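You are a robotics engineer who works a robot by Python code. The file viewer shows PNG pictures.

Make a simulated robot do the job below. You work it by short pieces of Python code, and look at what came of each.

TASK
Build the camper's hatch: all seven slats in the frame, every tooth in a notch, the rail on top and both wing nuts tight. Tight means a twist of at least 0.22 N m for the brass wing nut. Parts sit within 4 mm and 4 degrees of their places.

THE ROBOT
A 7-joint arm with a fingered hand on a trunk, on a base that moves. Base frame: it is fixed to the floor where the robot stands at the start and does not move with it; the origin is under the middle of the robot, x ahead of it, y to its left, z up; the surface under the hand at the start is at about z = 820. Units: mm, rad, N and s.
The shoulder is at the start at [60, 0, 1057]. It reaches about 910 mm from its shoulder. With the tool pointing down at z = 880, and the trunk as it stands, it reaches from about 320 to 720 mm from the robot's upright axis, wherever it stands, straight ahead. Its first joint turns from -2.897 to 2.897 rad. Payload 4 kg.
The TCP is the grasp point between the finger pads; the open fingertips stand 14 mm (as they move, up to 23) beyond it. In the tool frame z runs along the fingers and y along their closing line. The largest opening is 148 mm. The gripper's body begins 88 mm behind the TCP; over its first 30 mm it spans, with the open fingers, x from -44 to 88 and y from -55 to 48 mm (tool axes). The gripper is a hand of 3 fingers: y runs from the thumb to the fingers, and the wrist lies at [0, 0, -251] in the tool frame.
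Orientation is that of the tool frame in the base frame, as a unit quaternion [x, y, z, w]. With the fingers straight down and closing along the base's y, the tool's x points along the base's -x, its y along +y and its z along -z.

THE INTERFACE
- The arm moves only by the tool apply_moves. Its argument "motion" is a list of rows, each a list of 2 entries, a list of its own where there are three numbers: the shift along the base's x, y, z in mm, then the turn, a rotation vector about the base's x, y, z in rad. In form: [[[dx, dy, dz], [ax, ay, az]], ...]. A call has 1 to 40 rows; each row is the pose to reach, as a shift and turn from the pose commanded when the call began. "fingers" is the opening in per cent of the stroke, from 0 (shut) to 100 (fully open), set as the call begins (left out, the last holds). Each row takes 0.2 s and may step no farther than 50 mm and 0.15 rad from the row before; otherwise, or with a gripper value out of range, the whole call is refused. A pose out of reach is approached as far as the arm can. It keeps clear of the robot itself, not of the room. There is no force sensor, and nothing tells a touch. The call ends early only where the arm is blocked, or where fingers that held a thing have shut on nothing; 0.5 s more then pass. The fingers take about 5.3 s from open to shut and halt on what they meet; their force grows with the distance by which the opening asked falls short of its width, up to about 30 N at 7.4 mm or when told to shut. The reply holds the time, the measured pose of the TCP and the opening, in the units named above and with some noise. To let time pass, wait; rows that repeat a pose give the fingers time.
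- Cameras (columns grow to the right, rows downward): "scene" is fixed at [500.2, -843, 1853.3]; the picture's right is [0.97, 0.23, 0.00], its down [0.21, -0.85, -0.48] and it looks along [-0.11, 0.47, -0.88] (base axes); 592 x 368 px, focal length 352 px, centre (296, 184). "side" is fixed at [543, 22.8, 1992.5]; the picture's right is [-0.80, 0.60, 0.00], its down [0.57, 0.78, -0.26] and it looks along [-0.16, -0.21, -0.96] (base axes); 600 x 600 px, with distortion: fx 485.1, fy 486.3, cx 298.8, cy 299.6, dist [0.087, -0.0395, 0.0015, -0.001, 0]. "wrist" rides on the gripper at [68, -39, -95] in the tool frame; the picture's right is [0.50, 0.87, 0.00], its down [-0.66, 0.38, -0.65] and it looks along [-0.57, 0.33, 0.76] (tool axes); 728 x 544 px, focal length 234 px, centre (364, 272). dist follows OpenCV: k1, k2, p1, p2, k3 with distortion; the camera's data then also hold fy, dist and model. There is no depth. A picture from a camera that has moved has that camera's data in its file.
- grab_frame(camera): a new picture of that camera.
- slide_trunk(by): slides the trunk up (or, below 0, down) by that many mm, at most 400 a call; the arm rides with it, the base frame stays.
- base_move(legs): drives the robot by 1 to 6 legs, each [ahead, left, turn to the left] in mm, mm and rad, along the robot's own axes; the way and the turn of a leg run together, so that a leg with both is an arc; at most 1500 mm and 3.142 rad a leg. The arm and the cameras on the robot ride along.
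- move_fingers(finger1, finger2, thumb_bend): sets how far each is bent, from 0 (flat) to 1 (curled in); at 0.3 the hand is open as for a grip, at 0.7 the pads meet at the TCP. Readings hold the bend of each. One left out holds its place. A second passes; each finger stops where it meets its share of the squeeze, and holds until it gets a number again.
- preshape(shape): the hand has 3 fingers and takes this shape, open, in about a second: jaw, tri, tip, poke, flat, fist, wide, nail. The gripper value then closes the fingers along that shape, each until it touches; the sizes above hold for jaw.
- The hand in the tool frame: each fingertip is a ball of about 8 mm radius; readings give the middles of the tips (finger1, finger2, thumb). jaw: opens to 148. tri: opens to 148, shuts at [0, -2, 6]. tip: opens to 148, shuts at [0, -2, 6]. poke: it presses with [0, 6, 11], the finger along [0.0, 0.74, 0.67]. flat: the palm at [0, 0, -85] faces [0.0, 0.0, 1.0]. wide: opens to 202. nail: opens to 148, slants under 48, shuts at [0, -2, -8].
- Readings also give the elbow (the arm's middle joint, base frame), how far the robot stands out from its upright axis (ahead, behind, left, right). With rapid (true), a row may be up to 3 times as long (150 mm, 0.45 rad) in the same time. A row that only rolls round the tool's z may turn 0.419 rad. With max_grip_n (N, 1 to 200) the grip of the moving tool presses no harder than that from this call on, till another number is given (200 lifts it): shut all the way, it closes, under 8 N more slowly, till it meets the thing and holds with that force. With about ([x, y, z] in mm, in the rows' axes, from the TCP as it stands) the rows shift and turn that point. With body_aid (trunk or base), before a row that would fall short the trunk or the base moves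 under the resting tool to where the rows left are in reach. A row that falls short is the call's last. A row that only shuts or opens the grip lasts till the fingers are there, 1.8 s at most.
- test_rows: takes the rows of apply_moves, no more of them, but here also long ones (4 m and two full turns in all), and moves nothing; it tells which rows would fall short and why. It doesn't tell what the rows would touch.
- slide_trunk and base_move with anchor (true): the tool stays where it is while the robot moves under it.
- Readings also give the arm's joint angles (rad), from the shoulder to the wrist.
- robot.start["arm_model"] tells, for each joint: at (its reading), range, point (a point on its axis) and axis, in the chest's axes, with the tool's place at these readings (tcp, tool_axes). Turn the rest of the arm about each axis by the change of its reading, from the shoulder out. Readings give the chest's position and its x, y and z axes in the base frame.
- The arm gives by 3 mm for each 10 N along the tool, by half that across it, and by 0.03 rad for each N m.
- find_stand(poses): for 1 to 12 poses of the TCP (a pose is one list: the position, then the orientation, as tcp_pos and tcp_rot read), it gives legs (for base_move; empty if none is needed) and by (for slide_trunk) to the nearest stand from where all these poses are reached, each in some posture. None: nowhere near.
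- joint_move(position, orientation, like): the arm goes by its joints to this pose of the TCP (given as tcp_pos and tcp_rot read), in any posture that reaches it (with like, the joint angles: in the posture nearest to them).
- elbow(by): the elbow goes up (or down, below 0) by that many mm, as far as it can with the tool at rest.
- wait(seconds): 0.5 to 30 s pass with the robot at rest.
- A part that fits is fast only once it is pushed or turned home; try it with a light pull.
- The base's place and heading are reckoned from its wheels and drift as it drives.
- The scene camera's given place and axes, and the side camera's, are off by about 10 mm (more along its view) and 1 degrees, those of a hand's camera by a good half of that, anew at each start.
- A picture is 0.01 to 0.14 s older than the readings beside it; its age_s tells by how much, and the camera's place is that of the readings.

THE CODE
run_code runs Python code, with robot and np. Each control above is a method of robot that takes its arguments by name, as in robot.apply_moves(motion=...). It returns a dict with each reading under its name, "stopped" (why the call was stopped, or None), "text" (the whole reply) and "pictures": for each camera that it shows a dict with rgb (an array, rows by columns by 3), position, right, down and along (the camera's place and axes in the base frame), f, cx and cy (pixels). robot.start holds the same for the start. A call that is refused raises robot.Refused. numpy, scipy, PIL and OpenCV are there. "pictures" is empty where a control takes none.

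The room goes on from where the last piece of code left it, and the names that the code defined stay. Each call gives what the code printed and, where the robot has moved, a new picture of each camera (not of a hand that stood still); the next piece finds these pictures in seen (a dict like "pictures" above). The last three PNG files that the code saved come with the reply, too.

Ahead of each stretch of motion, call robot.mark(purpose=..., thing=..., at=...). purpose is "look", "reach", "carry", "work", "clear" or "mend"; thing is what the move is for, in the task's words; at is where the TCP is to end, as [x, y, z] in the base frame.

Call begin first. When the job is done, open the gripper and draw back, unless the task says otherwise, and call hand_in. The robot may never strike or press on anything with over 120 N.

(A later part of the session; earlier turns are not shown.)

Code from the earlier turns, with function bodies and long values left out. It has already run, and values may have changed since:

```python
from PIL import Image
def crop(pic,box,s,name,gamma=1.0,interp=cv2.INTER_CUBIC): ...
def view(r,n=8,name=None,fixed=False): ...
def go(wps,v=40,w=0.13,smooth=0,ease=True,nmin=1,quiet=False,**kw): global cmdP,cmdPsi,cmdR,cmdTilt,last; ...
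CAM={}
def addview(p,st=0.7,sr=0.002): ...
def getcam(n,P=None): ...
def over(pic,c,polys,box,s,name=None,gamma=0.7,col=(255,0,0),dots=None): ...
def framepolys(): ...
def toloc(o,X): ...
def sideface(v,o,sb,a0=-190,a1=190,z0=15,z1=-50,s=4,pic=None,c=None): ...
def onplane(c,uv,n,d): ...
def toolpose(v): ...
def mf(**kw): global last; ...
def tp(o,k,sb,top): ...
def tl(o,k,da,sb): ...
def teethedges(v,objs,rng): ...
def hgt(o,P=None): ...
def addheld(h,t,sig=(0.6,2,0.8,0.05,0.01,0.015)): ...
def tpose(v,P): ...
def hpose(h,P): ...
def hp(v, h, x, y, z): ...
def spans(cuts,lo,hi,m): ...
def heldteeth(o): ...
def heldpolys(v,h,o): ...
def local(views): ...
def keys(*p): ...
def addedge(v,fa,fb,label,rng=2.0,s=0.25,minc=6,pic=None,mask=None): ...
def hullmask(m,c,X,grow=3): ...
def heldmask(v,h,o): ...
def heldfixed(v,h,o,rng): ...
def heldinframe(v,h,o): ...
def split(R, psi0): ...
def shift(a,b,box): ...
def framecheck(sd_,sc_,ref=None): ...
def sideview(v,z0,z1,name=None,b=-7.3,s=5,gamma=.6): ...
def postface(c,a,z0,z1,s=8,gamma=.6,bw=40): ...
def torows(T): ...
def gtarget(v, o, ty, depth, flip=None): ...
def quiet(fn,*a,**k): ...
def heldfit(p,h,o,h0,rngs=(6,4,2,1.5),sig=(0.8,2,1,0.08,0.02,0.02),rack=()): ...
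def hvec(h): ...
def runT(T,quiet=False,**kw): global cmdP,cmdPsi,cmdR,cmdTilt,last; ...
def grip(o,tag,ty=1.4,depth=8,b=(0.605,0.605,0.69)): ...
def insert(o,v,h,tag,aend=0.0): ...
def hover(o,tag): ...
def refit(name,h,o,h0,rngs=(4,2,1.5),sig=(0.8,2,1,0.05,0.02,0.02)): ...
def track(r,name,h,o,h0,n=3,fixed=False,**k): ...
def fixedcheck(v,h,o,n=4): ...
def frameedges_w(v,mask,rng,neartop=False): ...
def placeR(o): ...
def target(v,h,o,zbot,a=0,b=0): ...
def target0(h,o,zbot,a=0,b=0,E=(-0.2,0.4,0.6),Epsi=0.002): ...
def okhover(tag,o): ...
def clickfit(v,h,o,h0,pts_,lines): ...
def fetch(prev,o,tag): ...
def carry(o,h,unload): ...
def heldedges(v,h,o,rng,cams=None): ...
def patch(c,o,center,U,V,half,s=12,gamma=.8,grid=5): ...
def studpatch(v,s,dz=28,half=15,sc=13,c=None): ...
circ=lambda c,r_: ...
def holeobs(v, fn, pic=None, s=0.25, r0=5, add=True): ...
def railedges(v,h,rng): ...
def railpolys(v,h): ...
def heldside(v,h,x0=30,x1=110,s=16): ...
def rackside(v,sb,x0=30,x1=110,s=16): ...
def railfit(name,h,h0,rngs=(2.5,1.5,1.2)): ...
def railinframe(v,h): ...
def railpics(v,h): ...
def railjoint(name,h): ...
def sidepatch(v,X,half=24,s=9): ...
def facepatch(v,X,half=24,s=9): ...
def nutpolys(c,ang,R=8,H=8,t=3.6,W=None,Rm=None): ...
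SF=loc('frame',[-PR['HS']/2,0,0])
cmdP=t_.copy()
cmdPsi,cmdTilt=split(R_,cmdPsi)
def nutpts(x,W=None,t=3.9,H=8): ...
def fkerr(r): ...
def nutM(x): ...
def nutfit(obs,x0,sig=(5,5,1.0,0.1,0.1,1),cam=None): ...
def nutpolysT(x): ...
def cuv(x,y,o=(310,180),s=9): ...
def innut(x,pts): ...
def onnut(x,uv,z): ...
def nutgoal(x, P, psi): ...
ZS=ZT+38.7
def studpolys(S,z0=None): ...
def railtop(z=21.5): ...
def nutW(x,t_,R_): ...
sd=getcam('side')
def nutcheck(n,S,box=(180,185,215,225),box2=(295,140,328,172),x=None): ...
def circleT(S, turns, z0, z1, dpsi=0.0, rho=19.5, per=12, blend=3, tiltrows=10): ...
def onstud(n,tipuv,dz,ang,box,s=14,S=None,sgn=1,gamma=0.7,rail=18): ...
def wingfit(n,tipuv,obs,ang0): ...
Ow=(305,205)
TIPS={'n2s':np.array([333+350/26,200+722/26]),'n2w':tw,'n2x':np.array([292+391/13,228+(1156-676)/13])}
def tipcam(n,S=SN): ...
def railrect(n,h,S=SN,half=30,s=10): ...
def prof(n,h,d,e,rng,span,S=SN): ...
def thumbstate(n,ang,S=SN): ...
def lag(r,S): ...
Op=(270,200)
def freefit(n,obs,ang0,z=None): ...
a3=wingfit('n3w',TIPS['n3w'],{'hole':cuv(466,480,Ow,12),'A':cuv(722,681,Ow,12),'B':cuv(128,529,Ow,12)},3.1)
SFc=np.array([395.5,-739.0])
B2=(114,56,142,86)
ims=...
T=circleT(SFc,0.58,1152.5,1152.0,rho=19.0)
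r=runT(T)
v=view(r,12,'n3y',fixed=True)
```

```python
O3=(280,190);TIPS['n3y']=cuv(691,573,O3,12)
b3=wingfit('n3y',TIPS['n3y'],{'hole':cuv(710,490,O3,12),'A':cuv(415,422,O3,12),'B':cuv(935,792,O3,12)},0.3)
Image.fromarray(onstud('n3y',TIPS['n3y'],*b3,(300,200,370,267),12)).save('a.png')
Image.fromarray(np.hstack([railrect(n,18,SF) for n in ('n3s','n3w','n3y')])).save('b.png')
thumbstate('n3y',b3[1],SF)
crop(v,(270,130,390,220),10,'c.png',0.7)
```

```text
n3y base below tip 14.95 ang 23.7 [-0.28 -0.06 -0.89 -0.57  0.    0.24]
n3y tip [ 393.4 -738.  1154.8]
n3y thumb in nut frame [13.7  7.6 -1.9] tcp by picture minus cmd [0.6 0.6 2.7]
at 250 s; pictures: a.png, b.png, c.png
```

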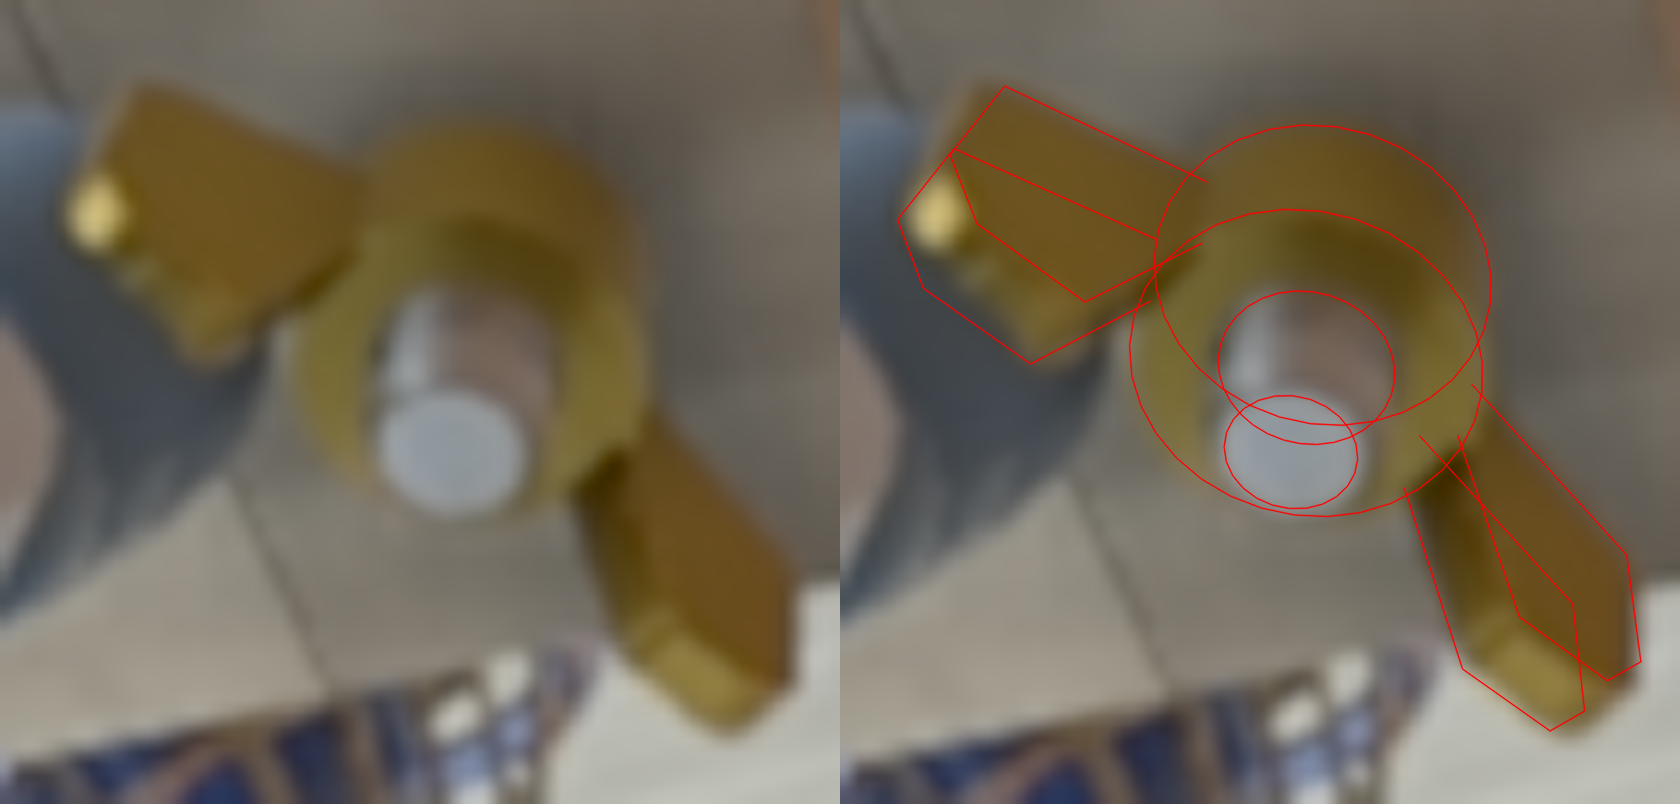

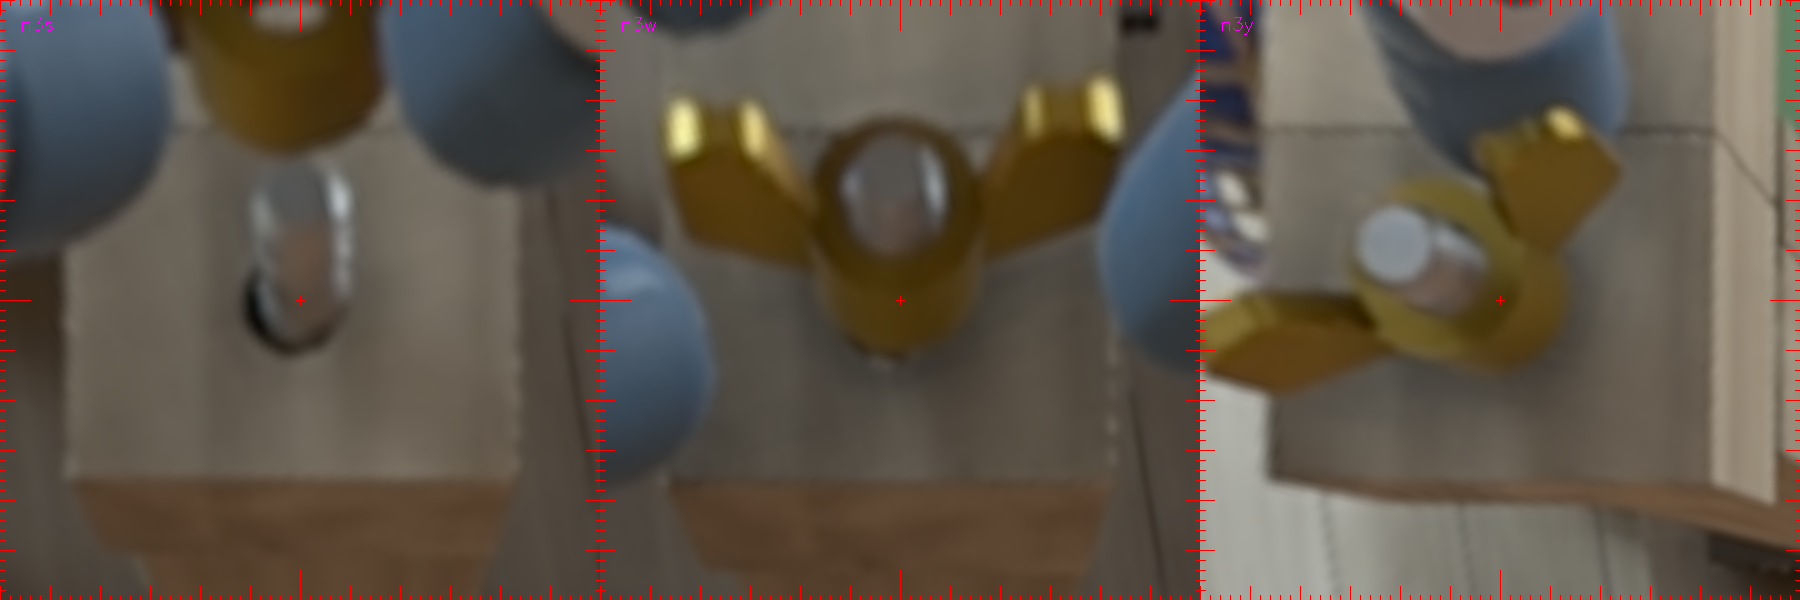

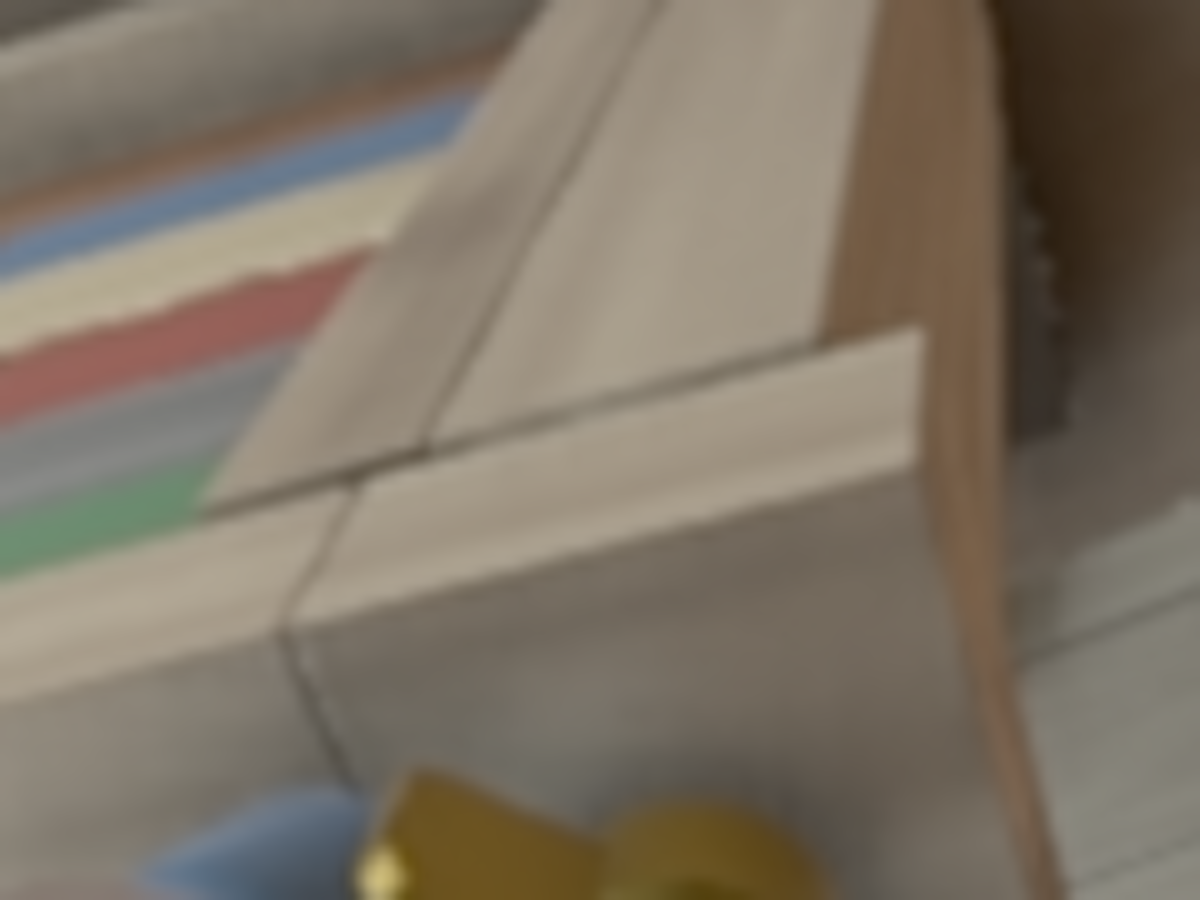

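```python
T=circleT(SFc,1.9,1152.3,1150.3,rho=18.5,per=15)
robot.mark(purpose='work',thing='wing nut',at=T[-1][:3].round(1).tolist())
r=runT(T);lag(r,SFc)
v=view(r,12,'n3z',fixed=True);addview(v);print(fkerr(r),r['chest axes'])
crop(v,(290,170,380,260),12,'a.png',0.6)
```

```text
start ball [ 408.7 -725.3 1152. ] r 19.0 a 46.0 end a -638.0
30 rows t 256.1 tcp [366.3, -741.5, 1157.3] err [-2.1 -0.   1. ] [0.0054 0.0017 0.0025] open 47.6 tips [[32.8, 18.8, 6.0], [-31.9, 17.8, 5.9], [-0.7, -34.8, 1.0]] q [1.203, 0.656, 0.257, 0.991, -0.154, 1.515, 1.538] chest [41.2, -252.5, 1146.5]
t 256.1 a 82.0 arm lag 1.5 rad 0.1 z 1.4 | thumb lag 1.5 rad -0.5 z 5.0 | rot [0.0054 0.0017 0.0025]
[-1.4  0.6  1.7] [[1.0, -0.0013, 0.0001], [0.0013, 1.0, 0.0001], [-0.0001, -0.0001, 1.0]]
at 256 s; pictures: scene, wrist, side, a.png
```

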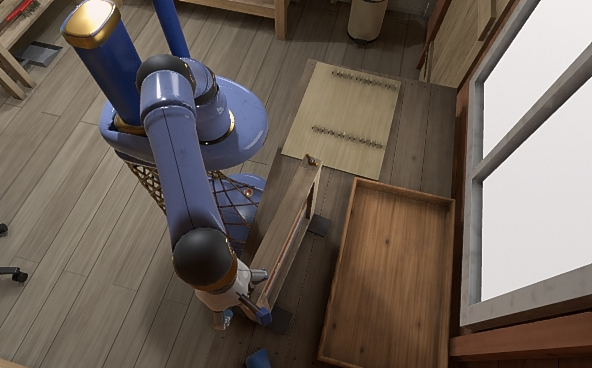

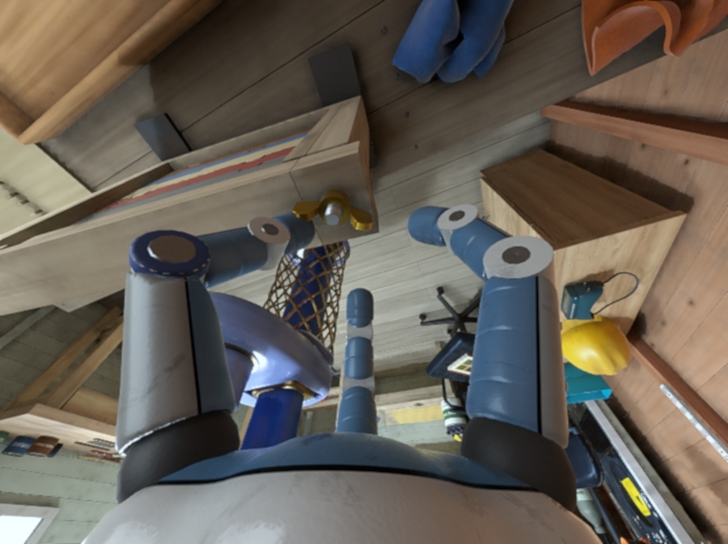

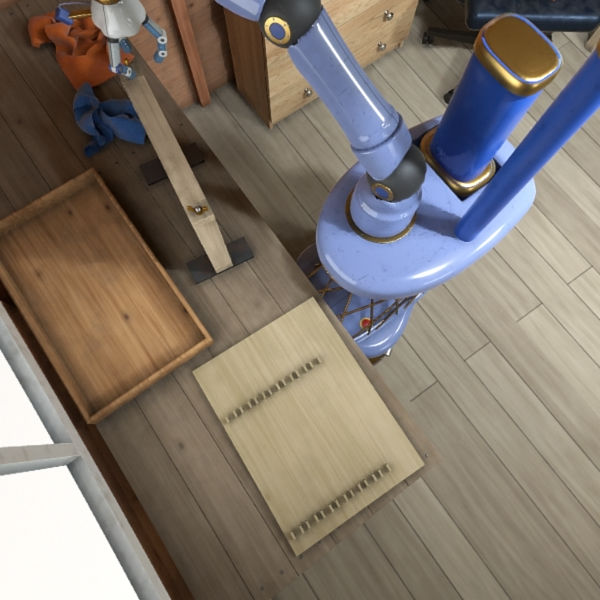

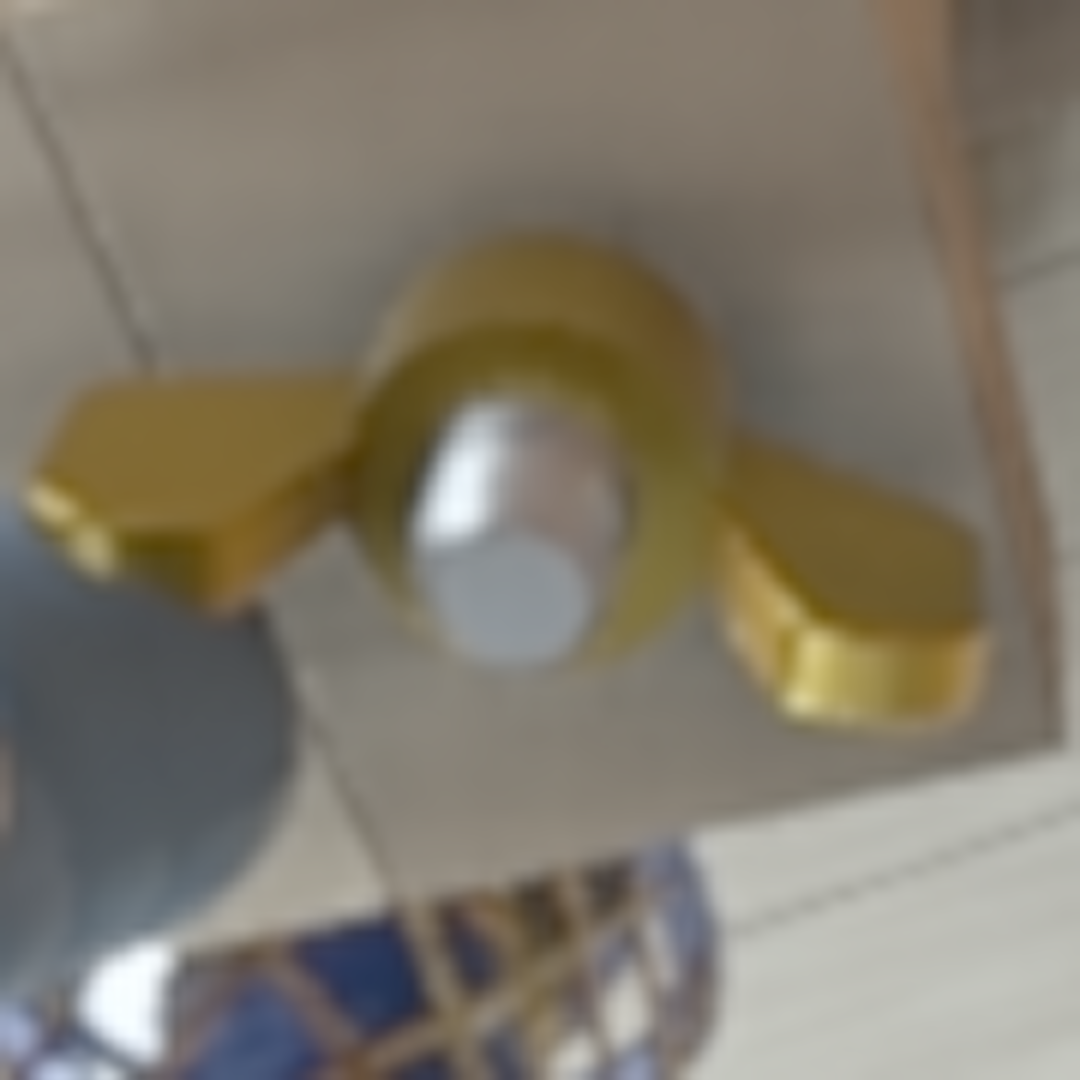

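```python
O4=(290,170);TIPS['n3z']=cuv(509,599,O4,12)
b4=wingfit('n3z',TIPS['n3z'],{'hole':cuv(535,500,O4,12),'A':cuv(150,565,O4,12),'B':cuv(868,684,O4,12)},0.9)
Image.fromarray(onstud('n3z',TIPS['n3z'],*b4,(290,180,378,240),10)).save('a.png')
thumbstate('n3z',b4[1],SF);print(r['bend'],r['fingertips'])
```

```text
n3z base below tip 16.4 ang 55.7 [-0.19  0.1  -1.06 -0.25 -0.63 -0.38]
n3z tip [ 393.1 -739.3 1154.8]
n3z thumb in nut frame [15.9  9.4  1.6] tcp by picture minus cmd [-0.3 -0.1  1. ]
[0.54, 0.54, 0.51] [[32.8, 18.8, 6.0], [-31.9, 17.8, 5.9], [-0.7, -34.8, 1.0]]
at 256 s; pictures: a.png
```

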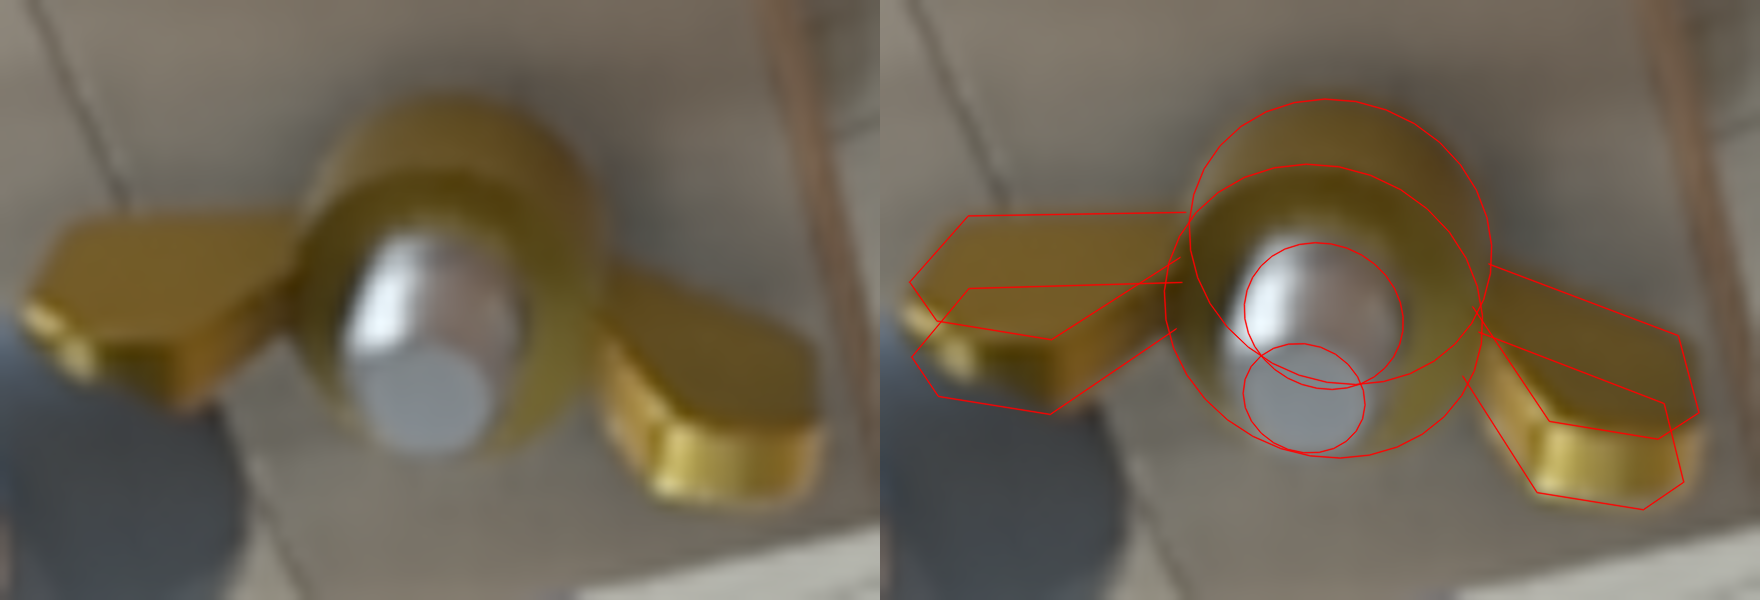

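```python
robot.mark(purpose='work',thing='wing nut',at=[384,-757,1154])
r=runT(circleT(SFc,0.62,1147.3,1147.0,rho=18.5,per=16),quiet=True);d=lag(r,SFc);tot=0.62;print(r['fingertips'][2],r['bend'],r['chest axes'][2])
while d<5 and tot<0.9:
    r=runT(circleT(SFc,0.11,1147.0,1147.0,rho=18.5,per=9),quiet=True);d=lag(r,SFc);tot+=0.11;print(r['fingertips'][2],r['bend'],r['chest axes'][2])
print(tot)
v=view(r,12,'n3a',fixed=True);addview(v);print(fkerr(r))
crop(v,(240,140,360,260),9,'a.png',0.6)
```

```text
start ball [ 398.  -720.7 1150.3] r 18.5 a 82.0 end a -141.0
t 258.6 a -141.0 arm lag 1.4 rad 1.4 z 0.7 | thumb lag 0.0 rad -1.8 z 3.6 | rot [ 0.      0.     -0.0047]
[-0.1, -38.0, 2.4] [0.54, 0.54, 0.5] [0.0003, -0.0004, 1.0]
start ball [ 381.1 -750.6 1147. ] r 18.5 a -141.0 end a -181.0
t 259.3 a 179.0 arm lag 2.4 rad 1.9 z 0.3 | thumb lag -0.1 rad 1.3 z 5.2 | rot [ 0.0018 -0.0009 -0.0047]
[-0.9, -35.2, 0.8] [0.54, 0.54, 0.51] [-0.0001, -0.0003, 1.0]
start ball [ 377.  -738.8 1147. ] r 18.5 a 179.0 end a 140.0
t 260.1 a 140.0 arm lag 6.0 rad 0.7 z 1.7 | thumb lag 4.6 rad 1.7 z 5.4 | rot [ 0.0018 -0.0009 -0.0047]
[-0.5, -31.3, 0.6] [0.54, 0.54, 0.52] [-0.0006, -0.0005, 1.0]
0.84
[-5.1 -4.1  2.6]
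at 260 s; pictures: scene, wrist, side, a.png
```

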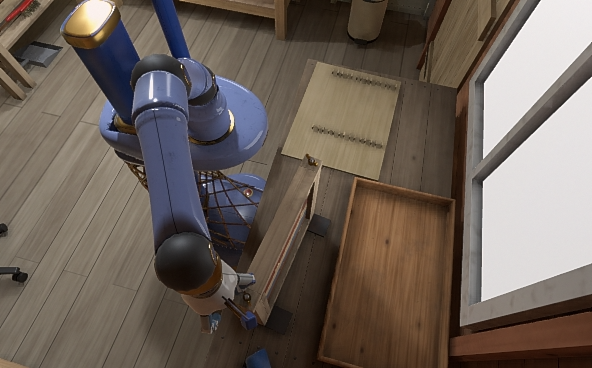

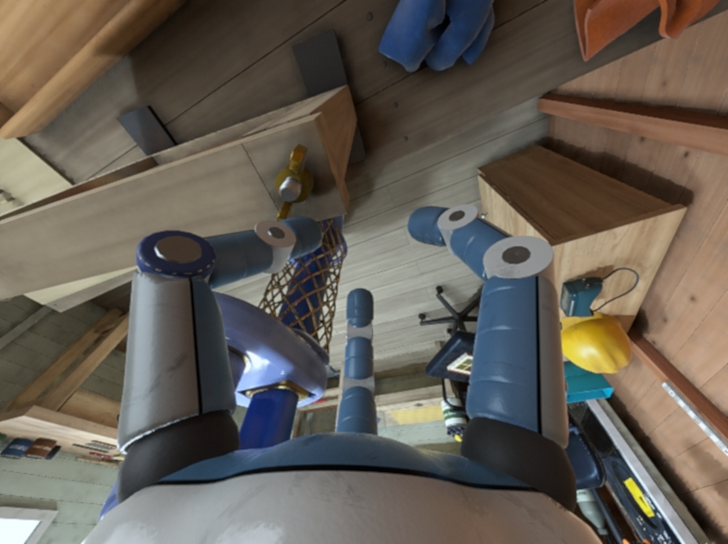

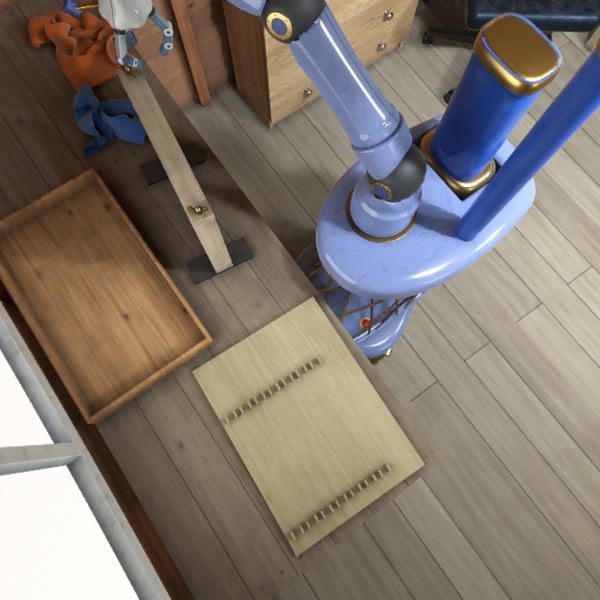

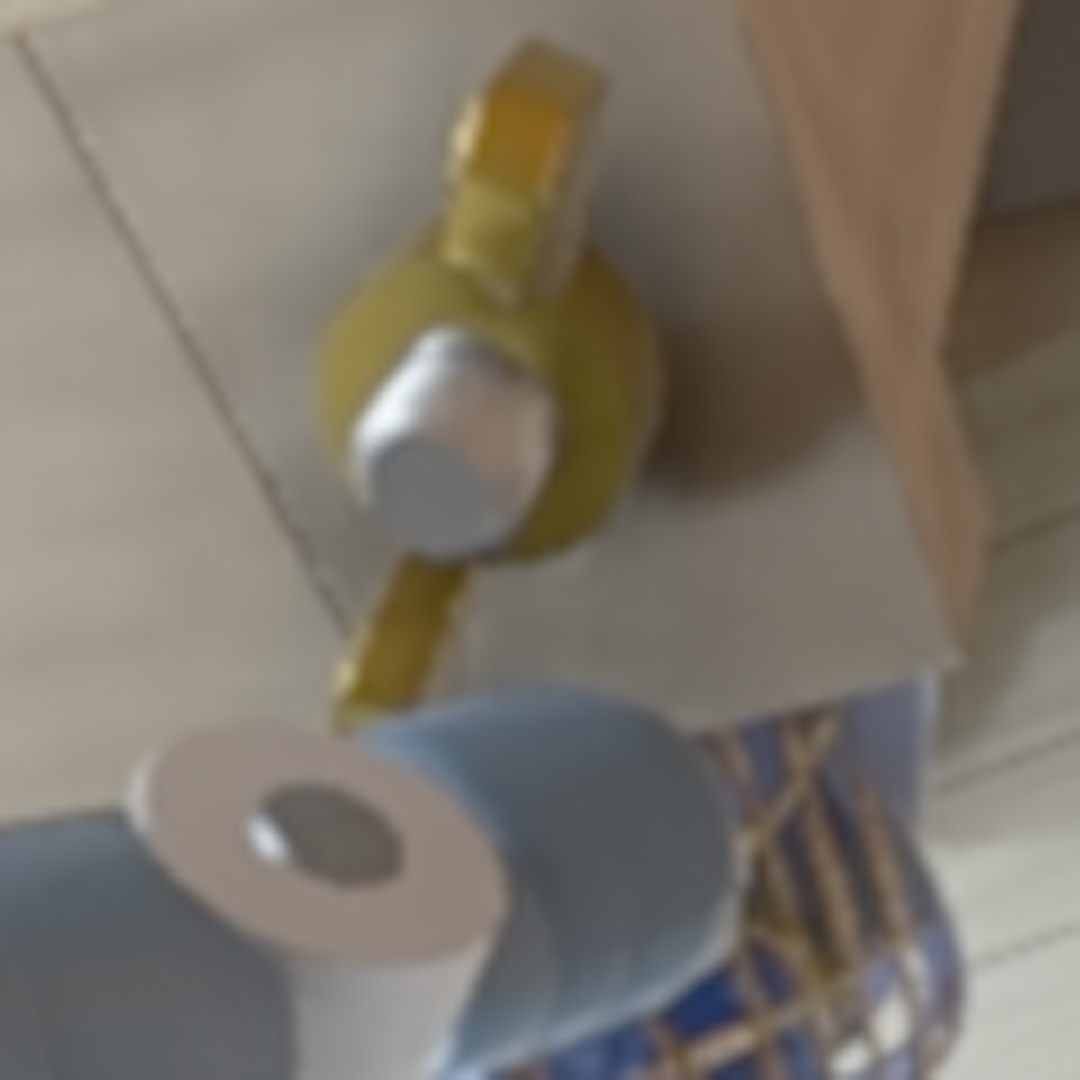

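```python
O5=(240,140);TIPS['n3a']=cuv(430,494,O5)
b5=wingfit('n3a',TIPS['n3a'],{'hole':cuv(482,408,O5),'Ai':cuv(480,280,O5),'A':cuv(496,232,O5),'Bi':cuv(376,705,O5)},-0.8)
Image.fromarray(onstud('n3a',TIPS['n3a'],*b5,(260,135,330,230),10)).save('a.png')
Image.fromarray(np.hstack([railrect(n,18,SF) for n in ('n3y','n3z','n3a')])).save('b.png')
thumbstate('n3a',b5[1],SF);print(cmdP,cmdPsi,r['joint angles'],r['chest position'])
```

```text
n3a base below tip 17.02 ang -49.8 [-0.63  1.59 -0.04  0.71  0.21 -1.81 -0.27 -0.85]
n3a tip [ 394.  -739.8 1154.8]
n3a thumb in nut frame [-18.3 -12.3  -1.6] tcp by picture minus cmd [-3.4 -3.8  0.8]
[ 351.76644604 -747.84603341 1153.        ] -4.1 [1.23, 0.651, 0.232, 1.004, -0.14, 1.501, 1.499] [40.3, -253.3, 1146.6]
at 260 s; pictures: a.png, b.png
```

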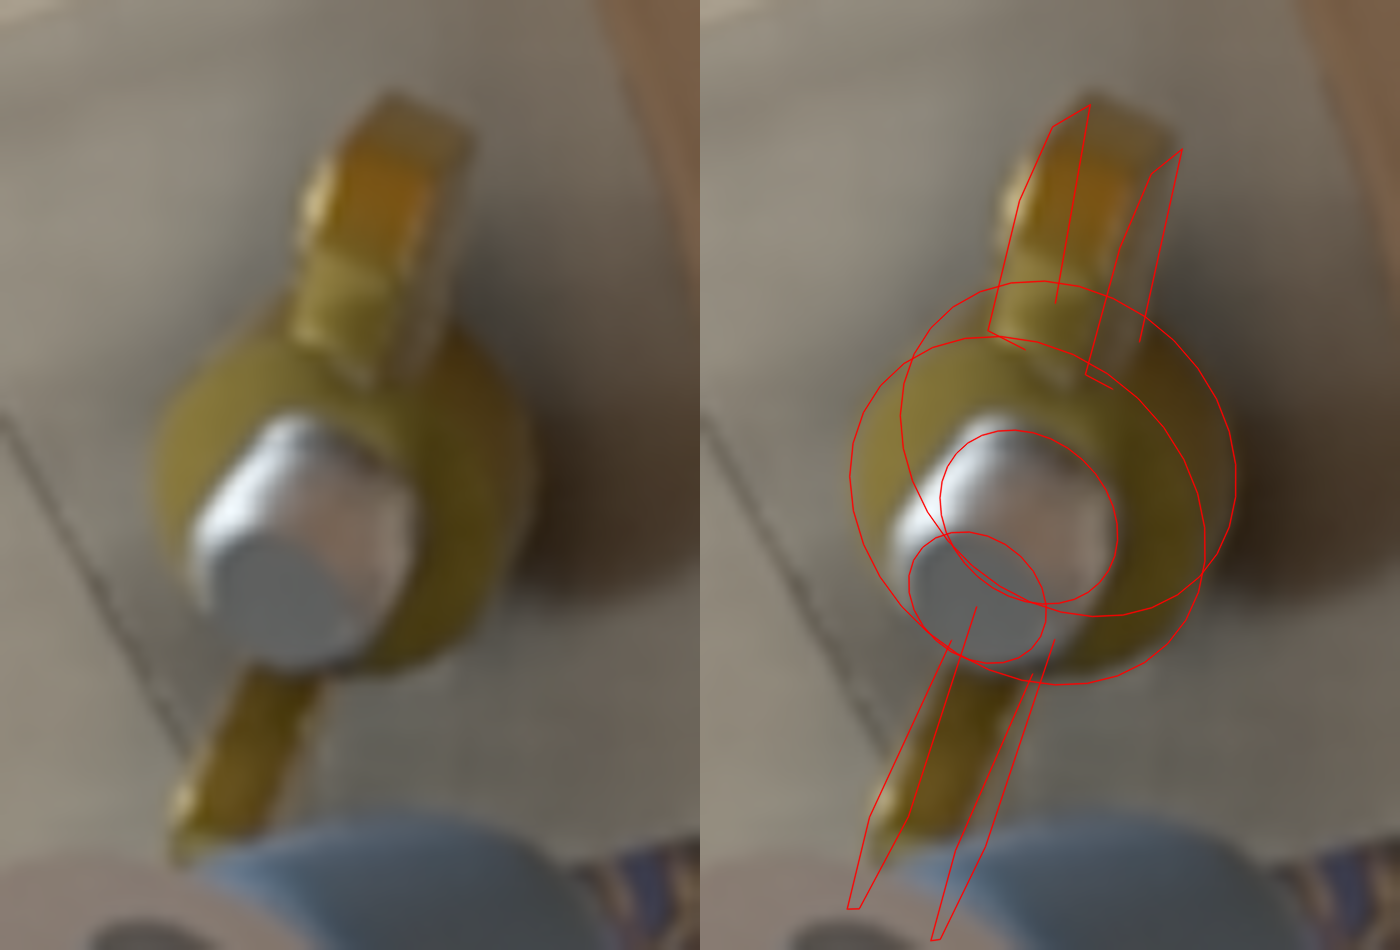

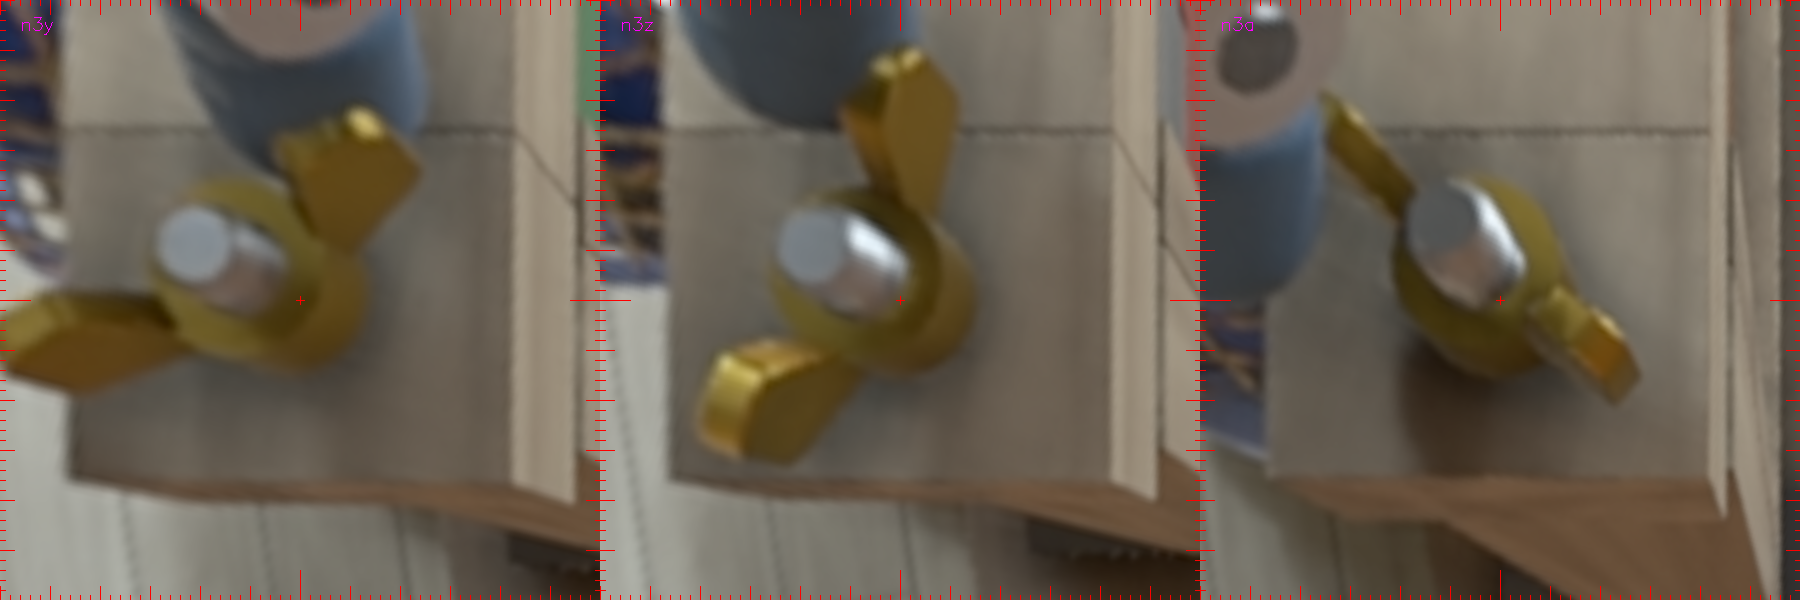

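```python
dn=np.array([np.cos(np.radians(215)),np.sin(np.radians(215)),0])
G=np.r_[SF[:2]+[20.6,-4.3]+[0.2,0.3]+36.5*dn[:2],1155.5];print(G)
robot.mark(purpose='work',thing='wing nut',at=G.round(1).tolist())
r=go([(cmdP+13*dn+[0,0,5],None),(cmdP+15*dn+[5,-5,20],None),([G[0],G[1],1176],None),(G,None)],v=14,smooth=7,fingers=39)
v=view(r,12,'n3p',fixed=True);addview(v);print(fkerr(r),r['chest axes'],r['bend'])
crop(v,(270,200,370,300),10,'a.png',0.6)
```

```text
[ 385.85328095 -764.30362869 1155.5       ]
8 rows t 262.0 tcp [385.8, -764.7, 1155.3] err [-0.1 -0.4 -0.2] [ 0.0045 -0.0001  0.0007] open 57.3 tips [[31.2, 19.2, 5.9], [-31.6, 18.6, 6.4], [0.3, -36.9, 5.7]] q [1.145, 0.792, 0.211, 0.747, -0.148, 1.616, 1.524] elbow [215.6, -491.2, 1356.9] chest [40.1, -253.2, 1146.2]
[-1.6 -0.4  1.1] [[1.0, -0.0014, 0.0], [0.0014, 1.0, 0.0001], [0.0, -0.0001, 1.0]] [0.55, 0.55, 0.54]
at 262 s; pictures: scene, wrist, side, a.png
```

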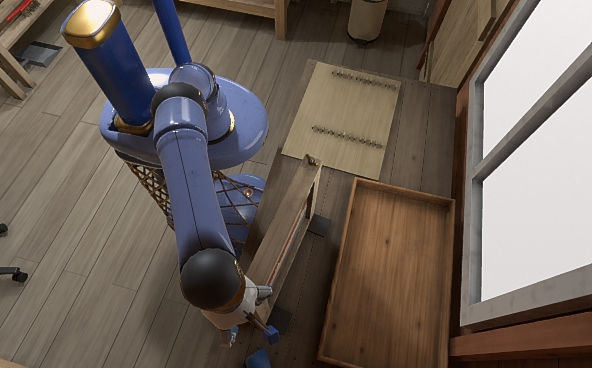

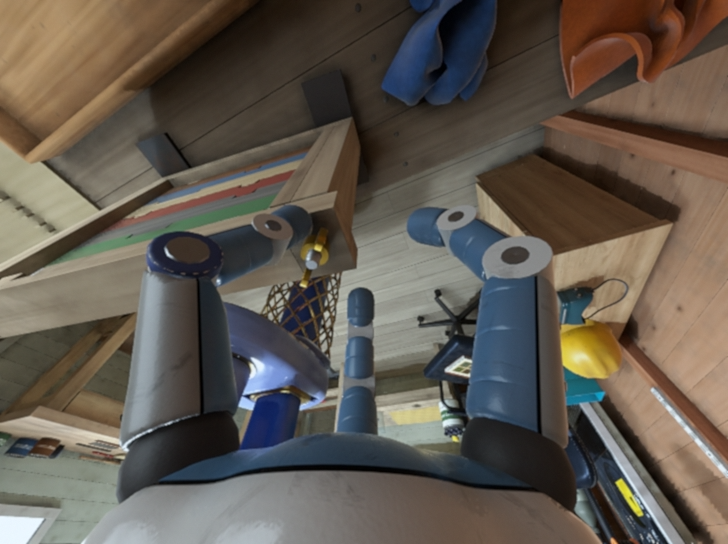

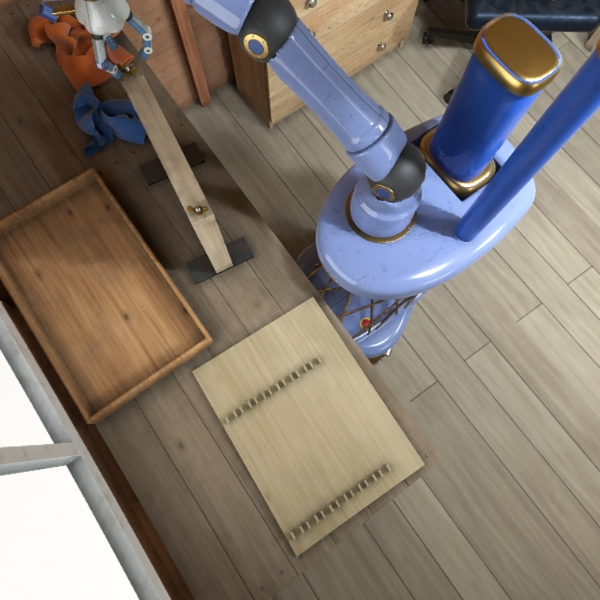

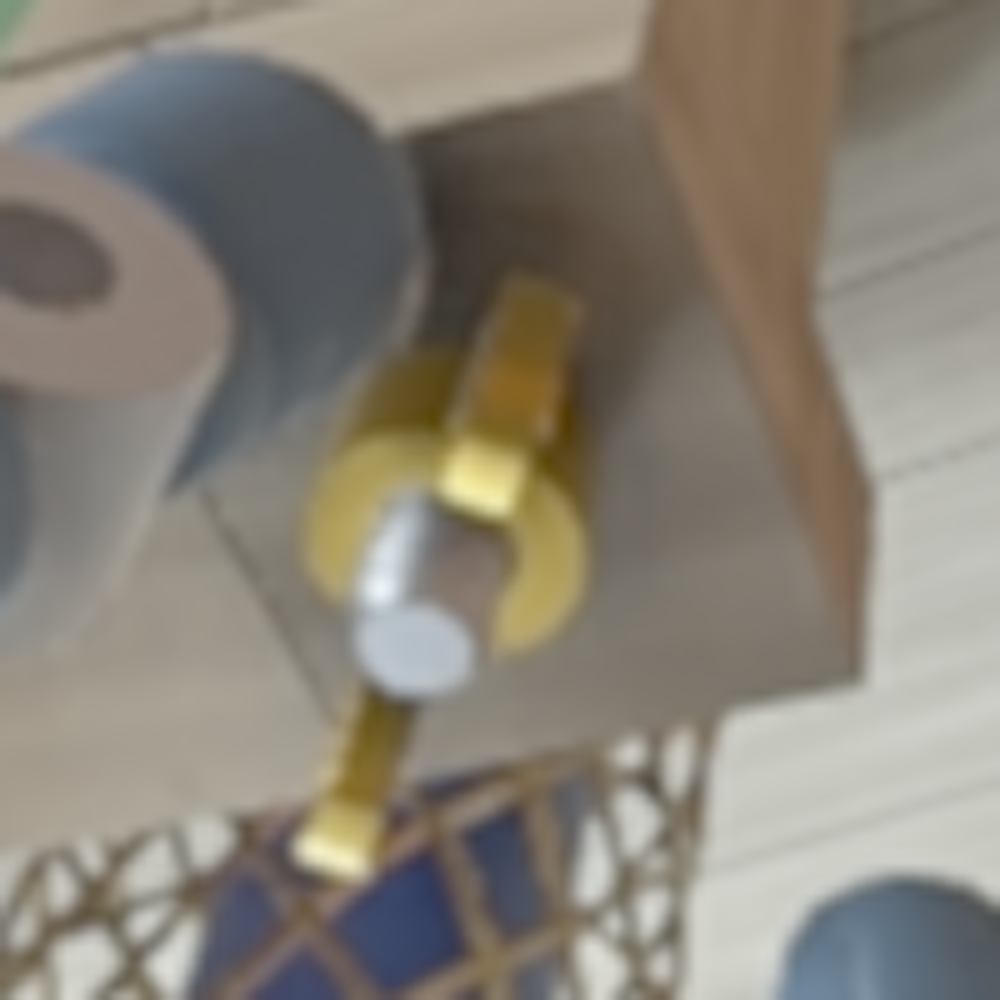

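```python
TIPS['n3p']=cuv(416,650,Op,10)
b6=wingfit('n3p',TIPS['n3p'],{'hole':cuv(447,545,Op,10),'Ai':cuv(475,507,Op,10),'A':cuv(485,476,Op,10),'B':cuv(340,842,Op,10)},-0.8)
thumbstate('n3p',b6[1],SF)
r=mf(thumb_bend=0.69)
v=view(r,12,'n3q',fixed=True);addview(v);print(fkerr(r),r['chest axes'],r['joint angles'],r['chest position'])
crop(v,(270,200,370,300),10,'a.png',0.6)
```

```text
n3p base below tip 16.95 ang -49.0 [-0.2   0.64 -0.4   0.87  0.49 -0.77  0.34 -0.58]
n3p thumb in nut frame [17.6 13.6 -5.1] tcp by picture minus cmd [ 0.6 -0.4 -0.2]
t 263.2 tcp [390.7, -760.1, 1158.6] err [4.8 4.2 3.1] [ 0.0097 -0.0118  0.0043] open 36.6 bend [0.55, 0.55, 0.68] tips [[31.2, 19.2, 5.9], [-31.6, 18.6, 6.4], [-0.3, -22.1, 11.8]] 
[5.1 4.4 4.3] [[1.0, -0.0008, -0.001], [0.0008, 1.0, -0.0011], [0.001, 0.0011, 1.0]] [1.145, 0.789, 0.218, 0.745, -0.138, 1.62, 1.525] [42.3, -251.8, 1146.5]
at 263 s; pictures: scene, wrist, side, a.png
```

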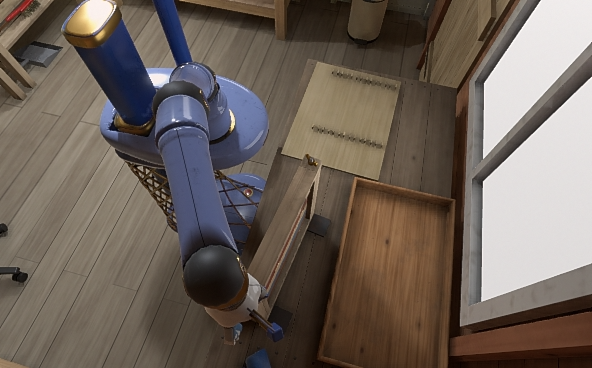

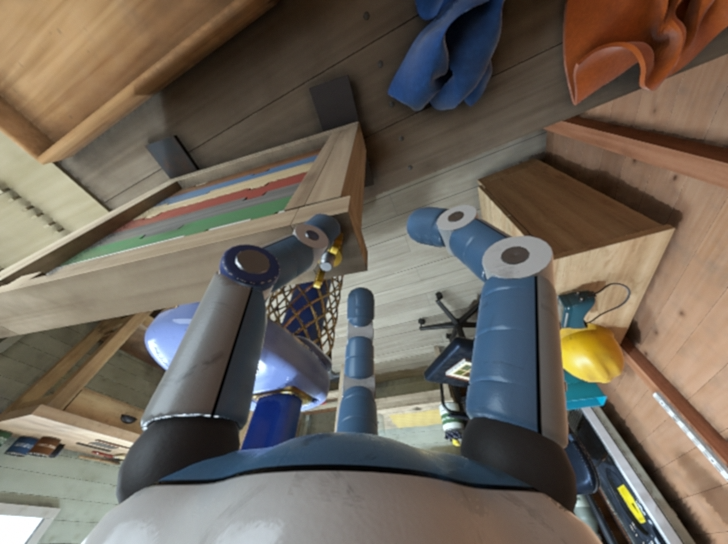

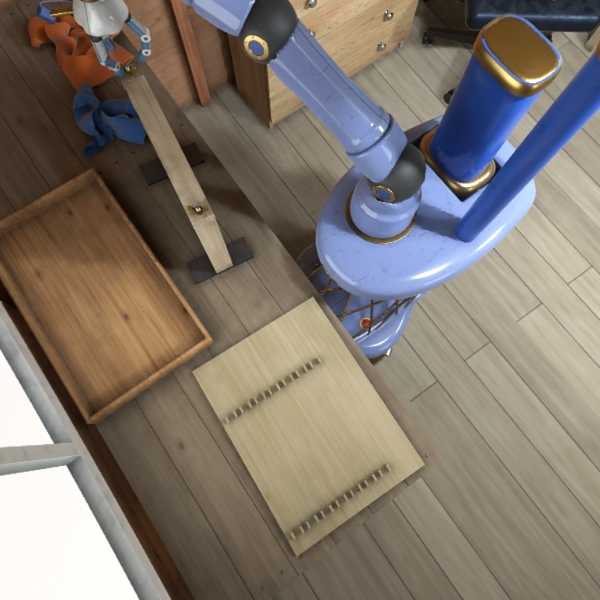

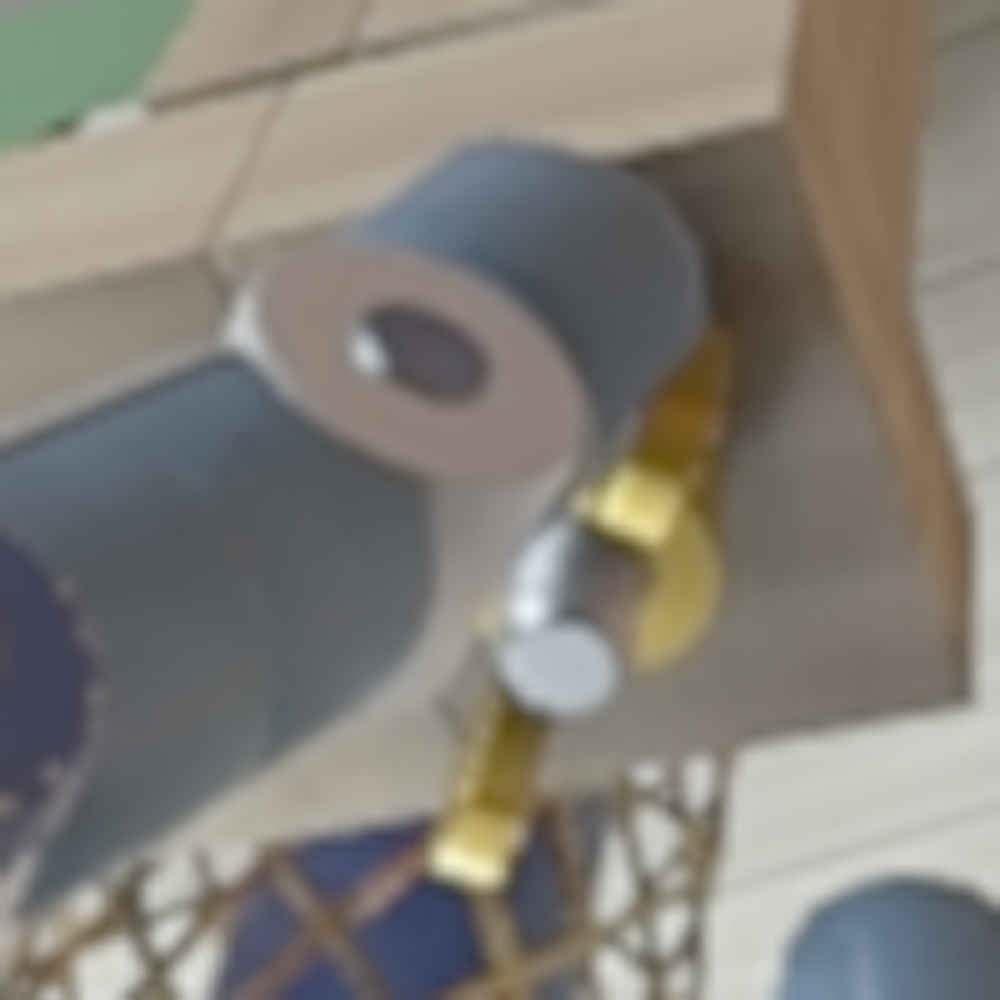

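```python
TIPS['n3q']=cuv(559,668,Op,10)
b7=wingfit('n3q',TIPS['n3q'],{'Ai':cuv(623,532,Op,10),'A':cuv(637,503,Op,10),'B':cuv(481,852,Op,10)},-0.8)
thumbstate('n3q',b7[1],SF)
r=go([(cmdP+2.5*dn+[0,0,4.5],None)],nmin=3,ease=False)
v=view(r,12,'n3r',fixed=True);addview(v);print(fkerr(r),r['chest axes'],r['bend'])
crop(v,(270,200,370,300),10,'a.png',0.6)
```

```text
n3q base below tip 16.77 ang -48.6 [-0.39  0.94  0.24 -0.69  0.02 -0.28]
n3q thumb in nut frame [16.4  7.  -7.7] tcp by picture minus cmd [7.2 4.2 3.1]
3 rows t 264.1 tcp [389.3, -763.1, 1160.4] err [5.5 2.6 0.4] [ 0.008  -0.0064  0.0043] open 36.5 tips [[31.2, 19.2, 5.9], [-31.6, 18.6, 6.4], [-0.3, -22.1, 11.8]] q [1.143, 0.799, 0.215, 0.721, -0.141, 1.635, 1.522] elbow [218.8, -494.5, 1354.8] chest [42.3, -252.3, 1146.4]
[5.8 3.2 1.2] [[1.0, -0.0014, -0.0011], [0.0014, 1.0, -0.0008], [0.0011, 0.0008, 1.0]] [0.55, 0.55, 0.69]
at 264 s; pictures: scene, wrist, side, a.png
```

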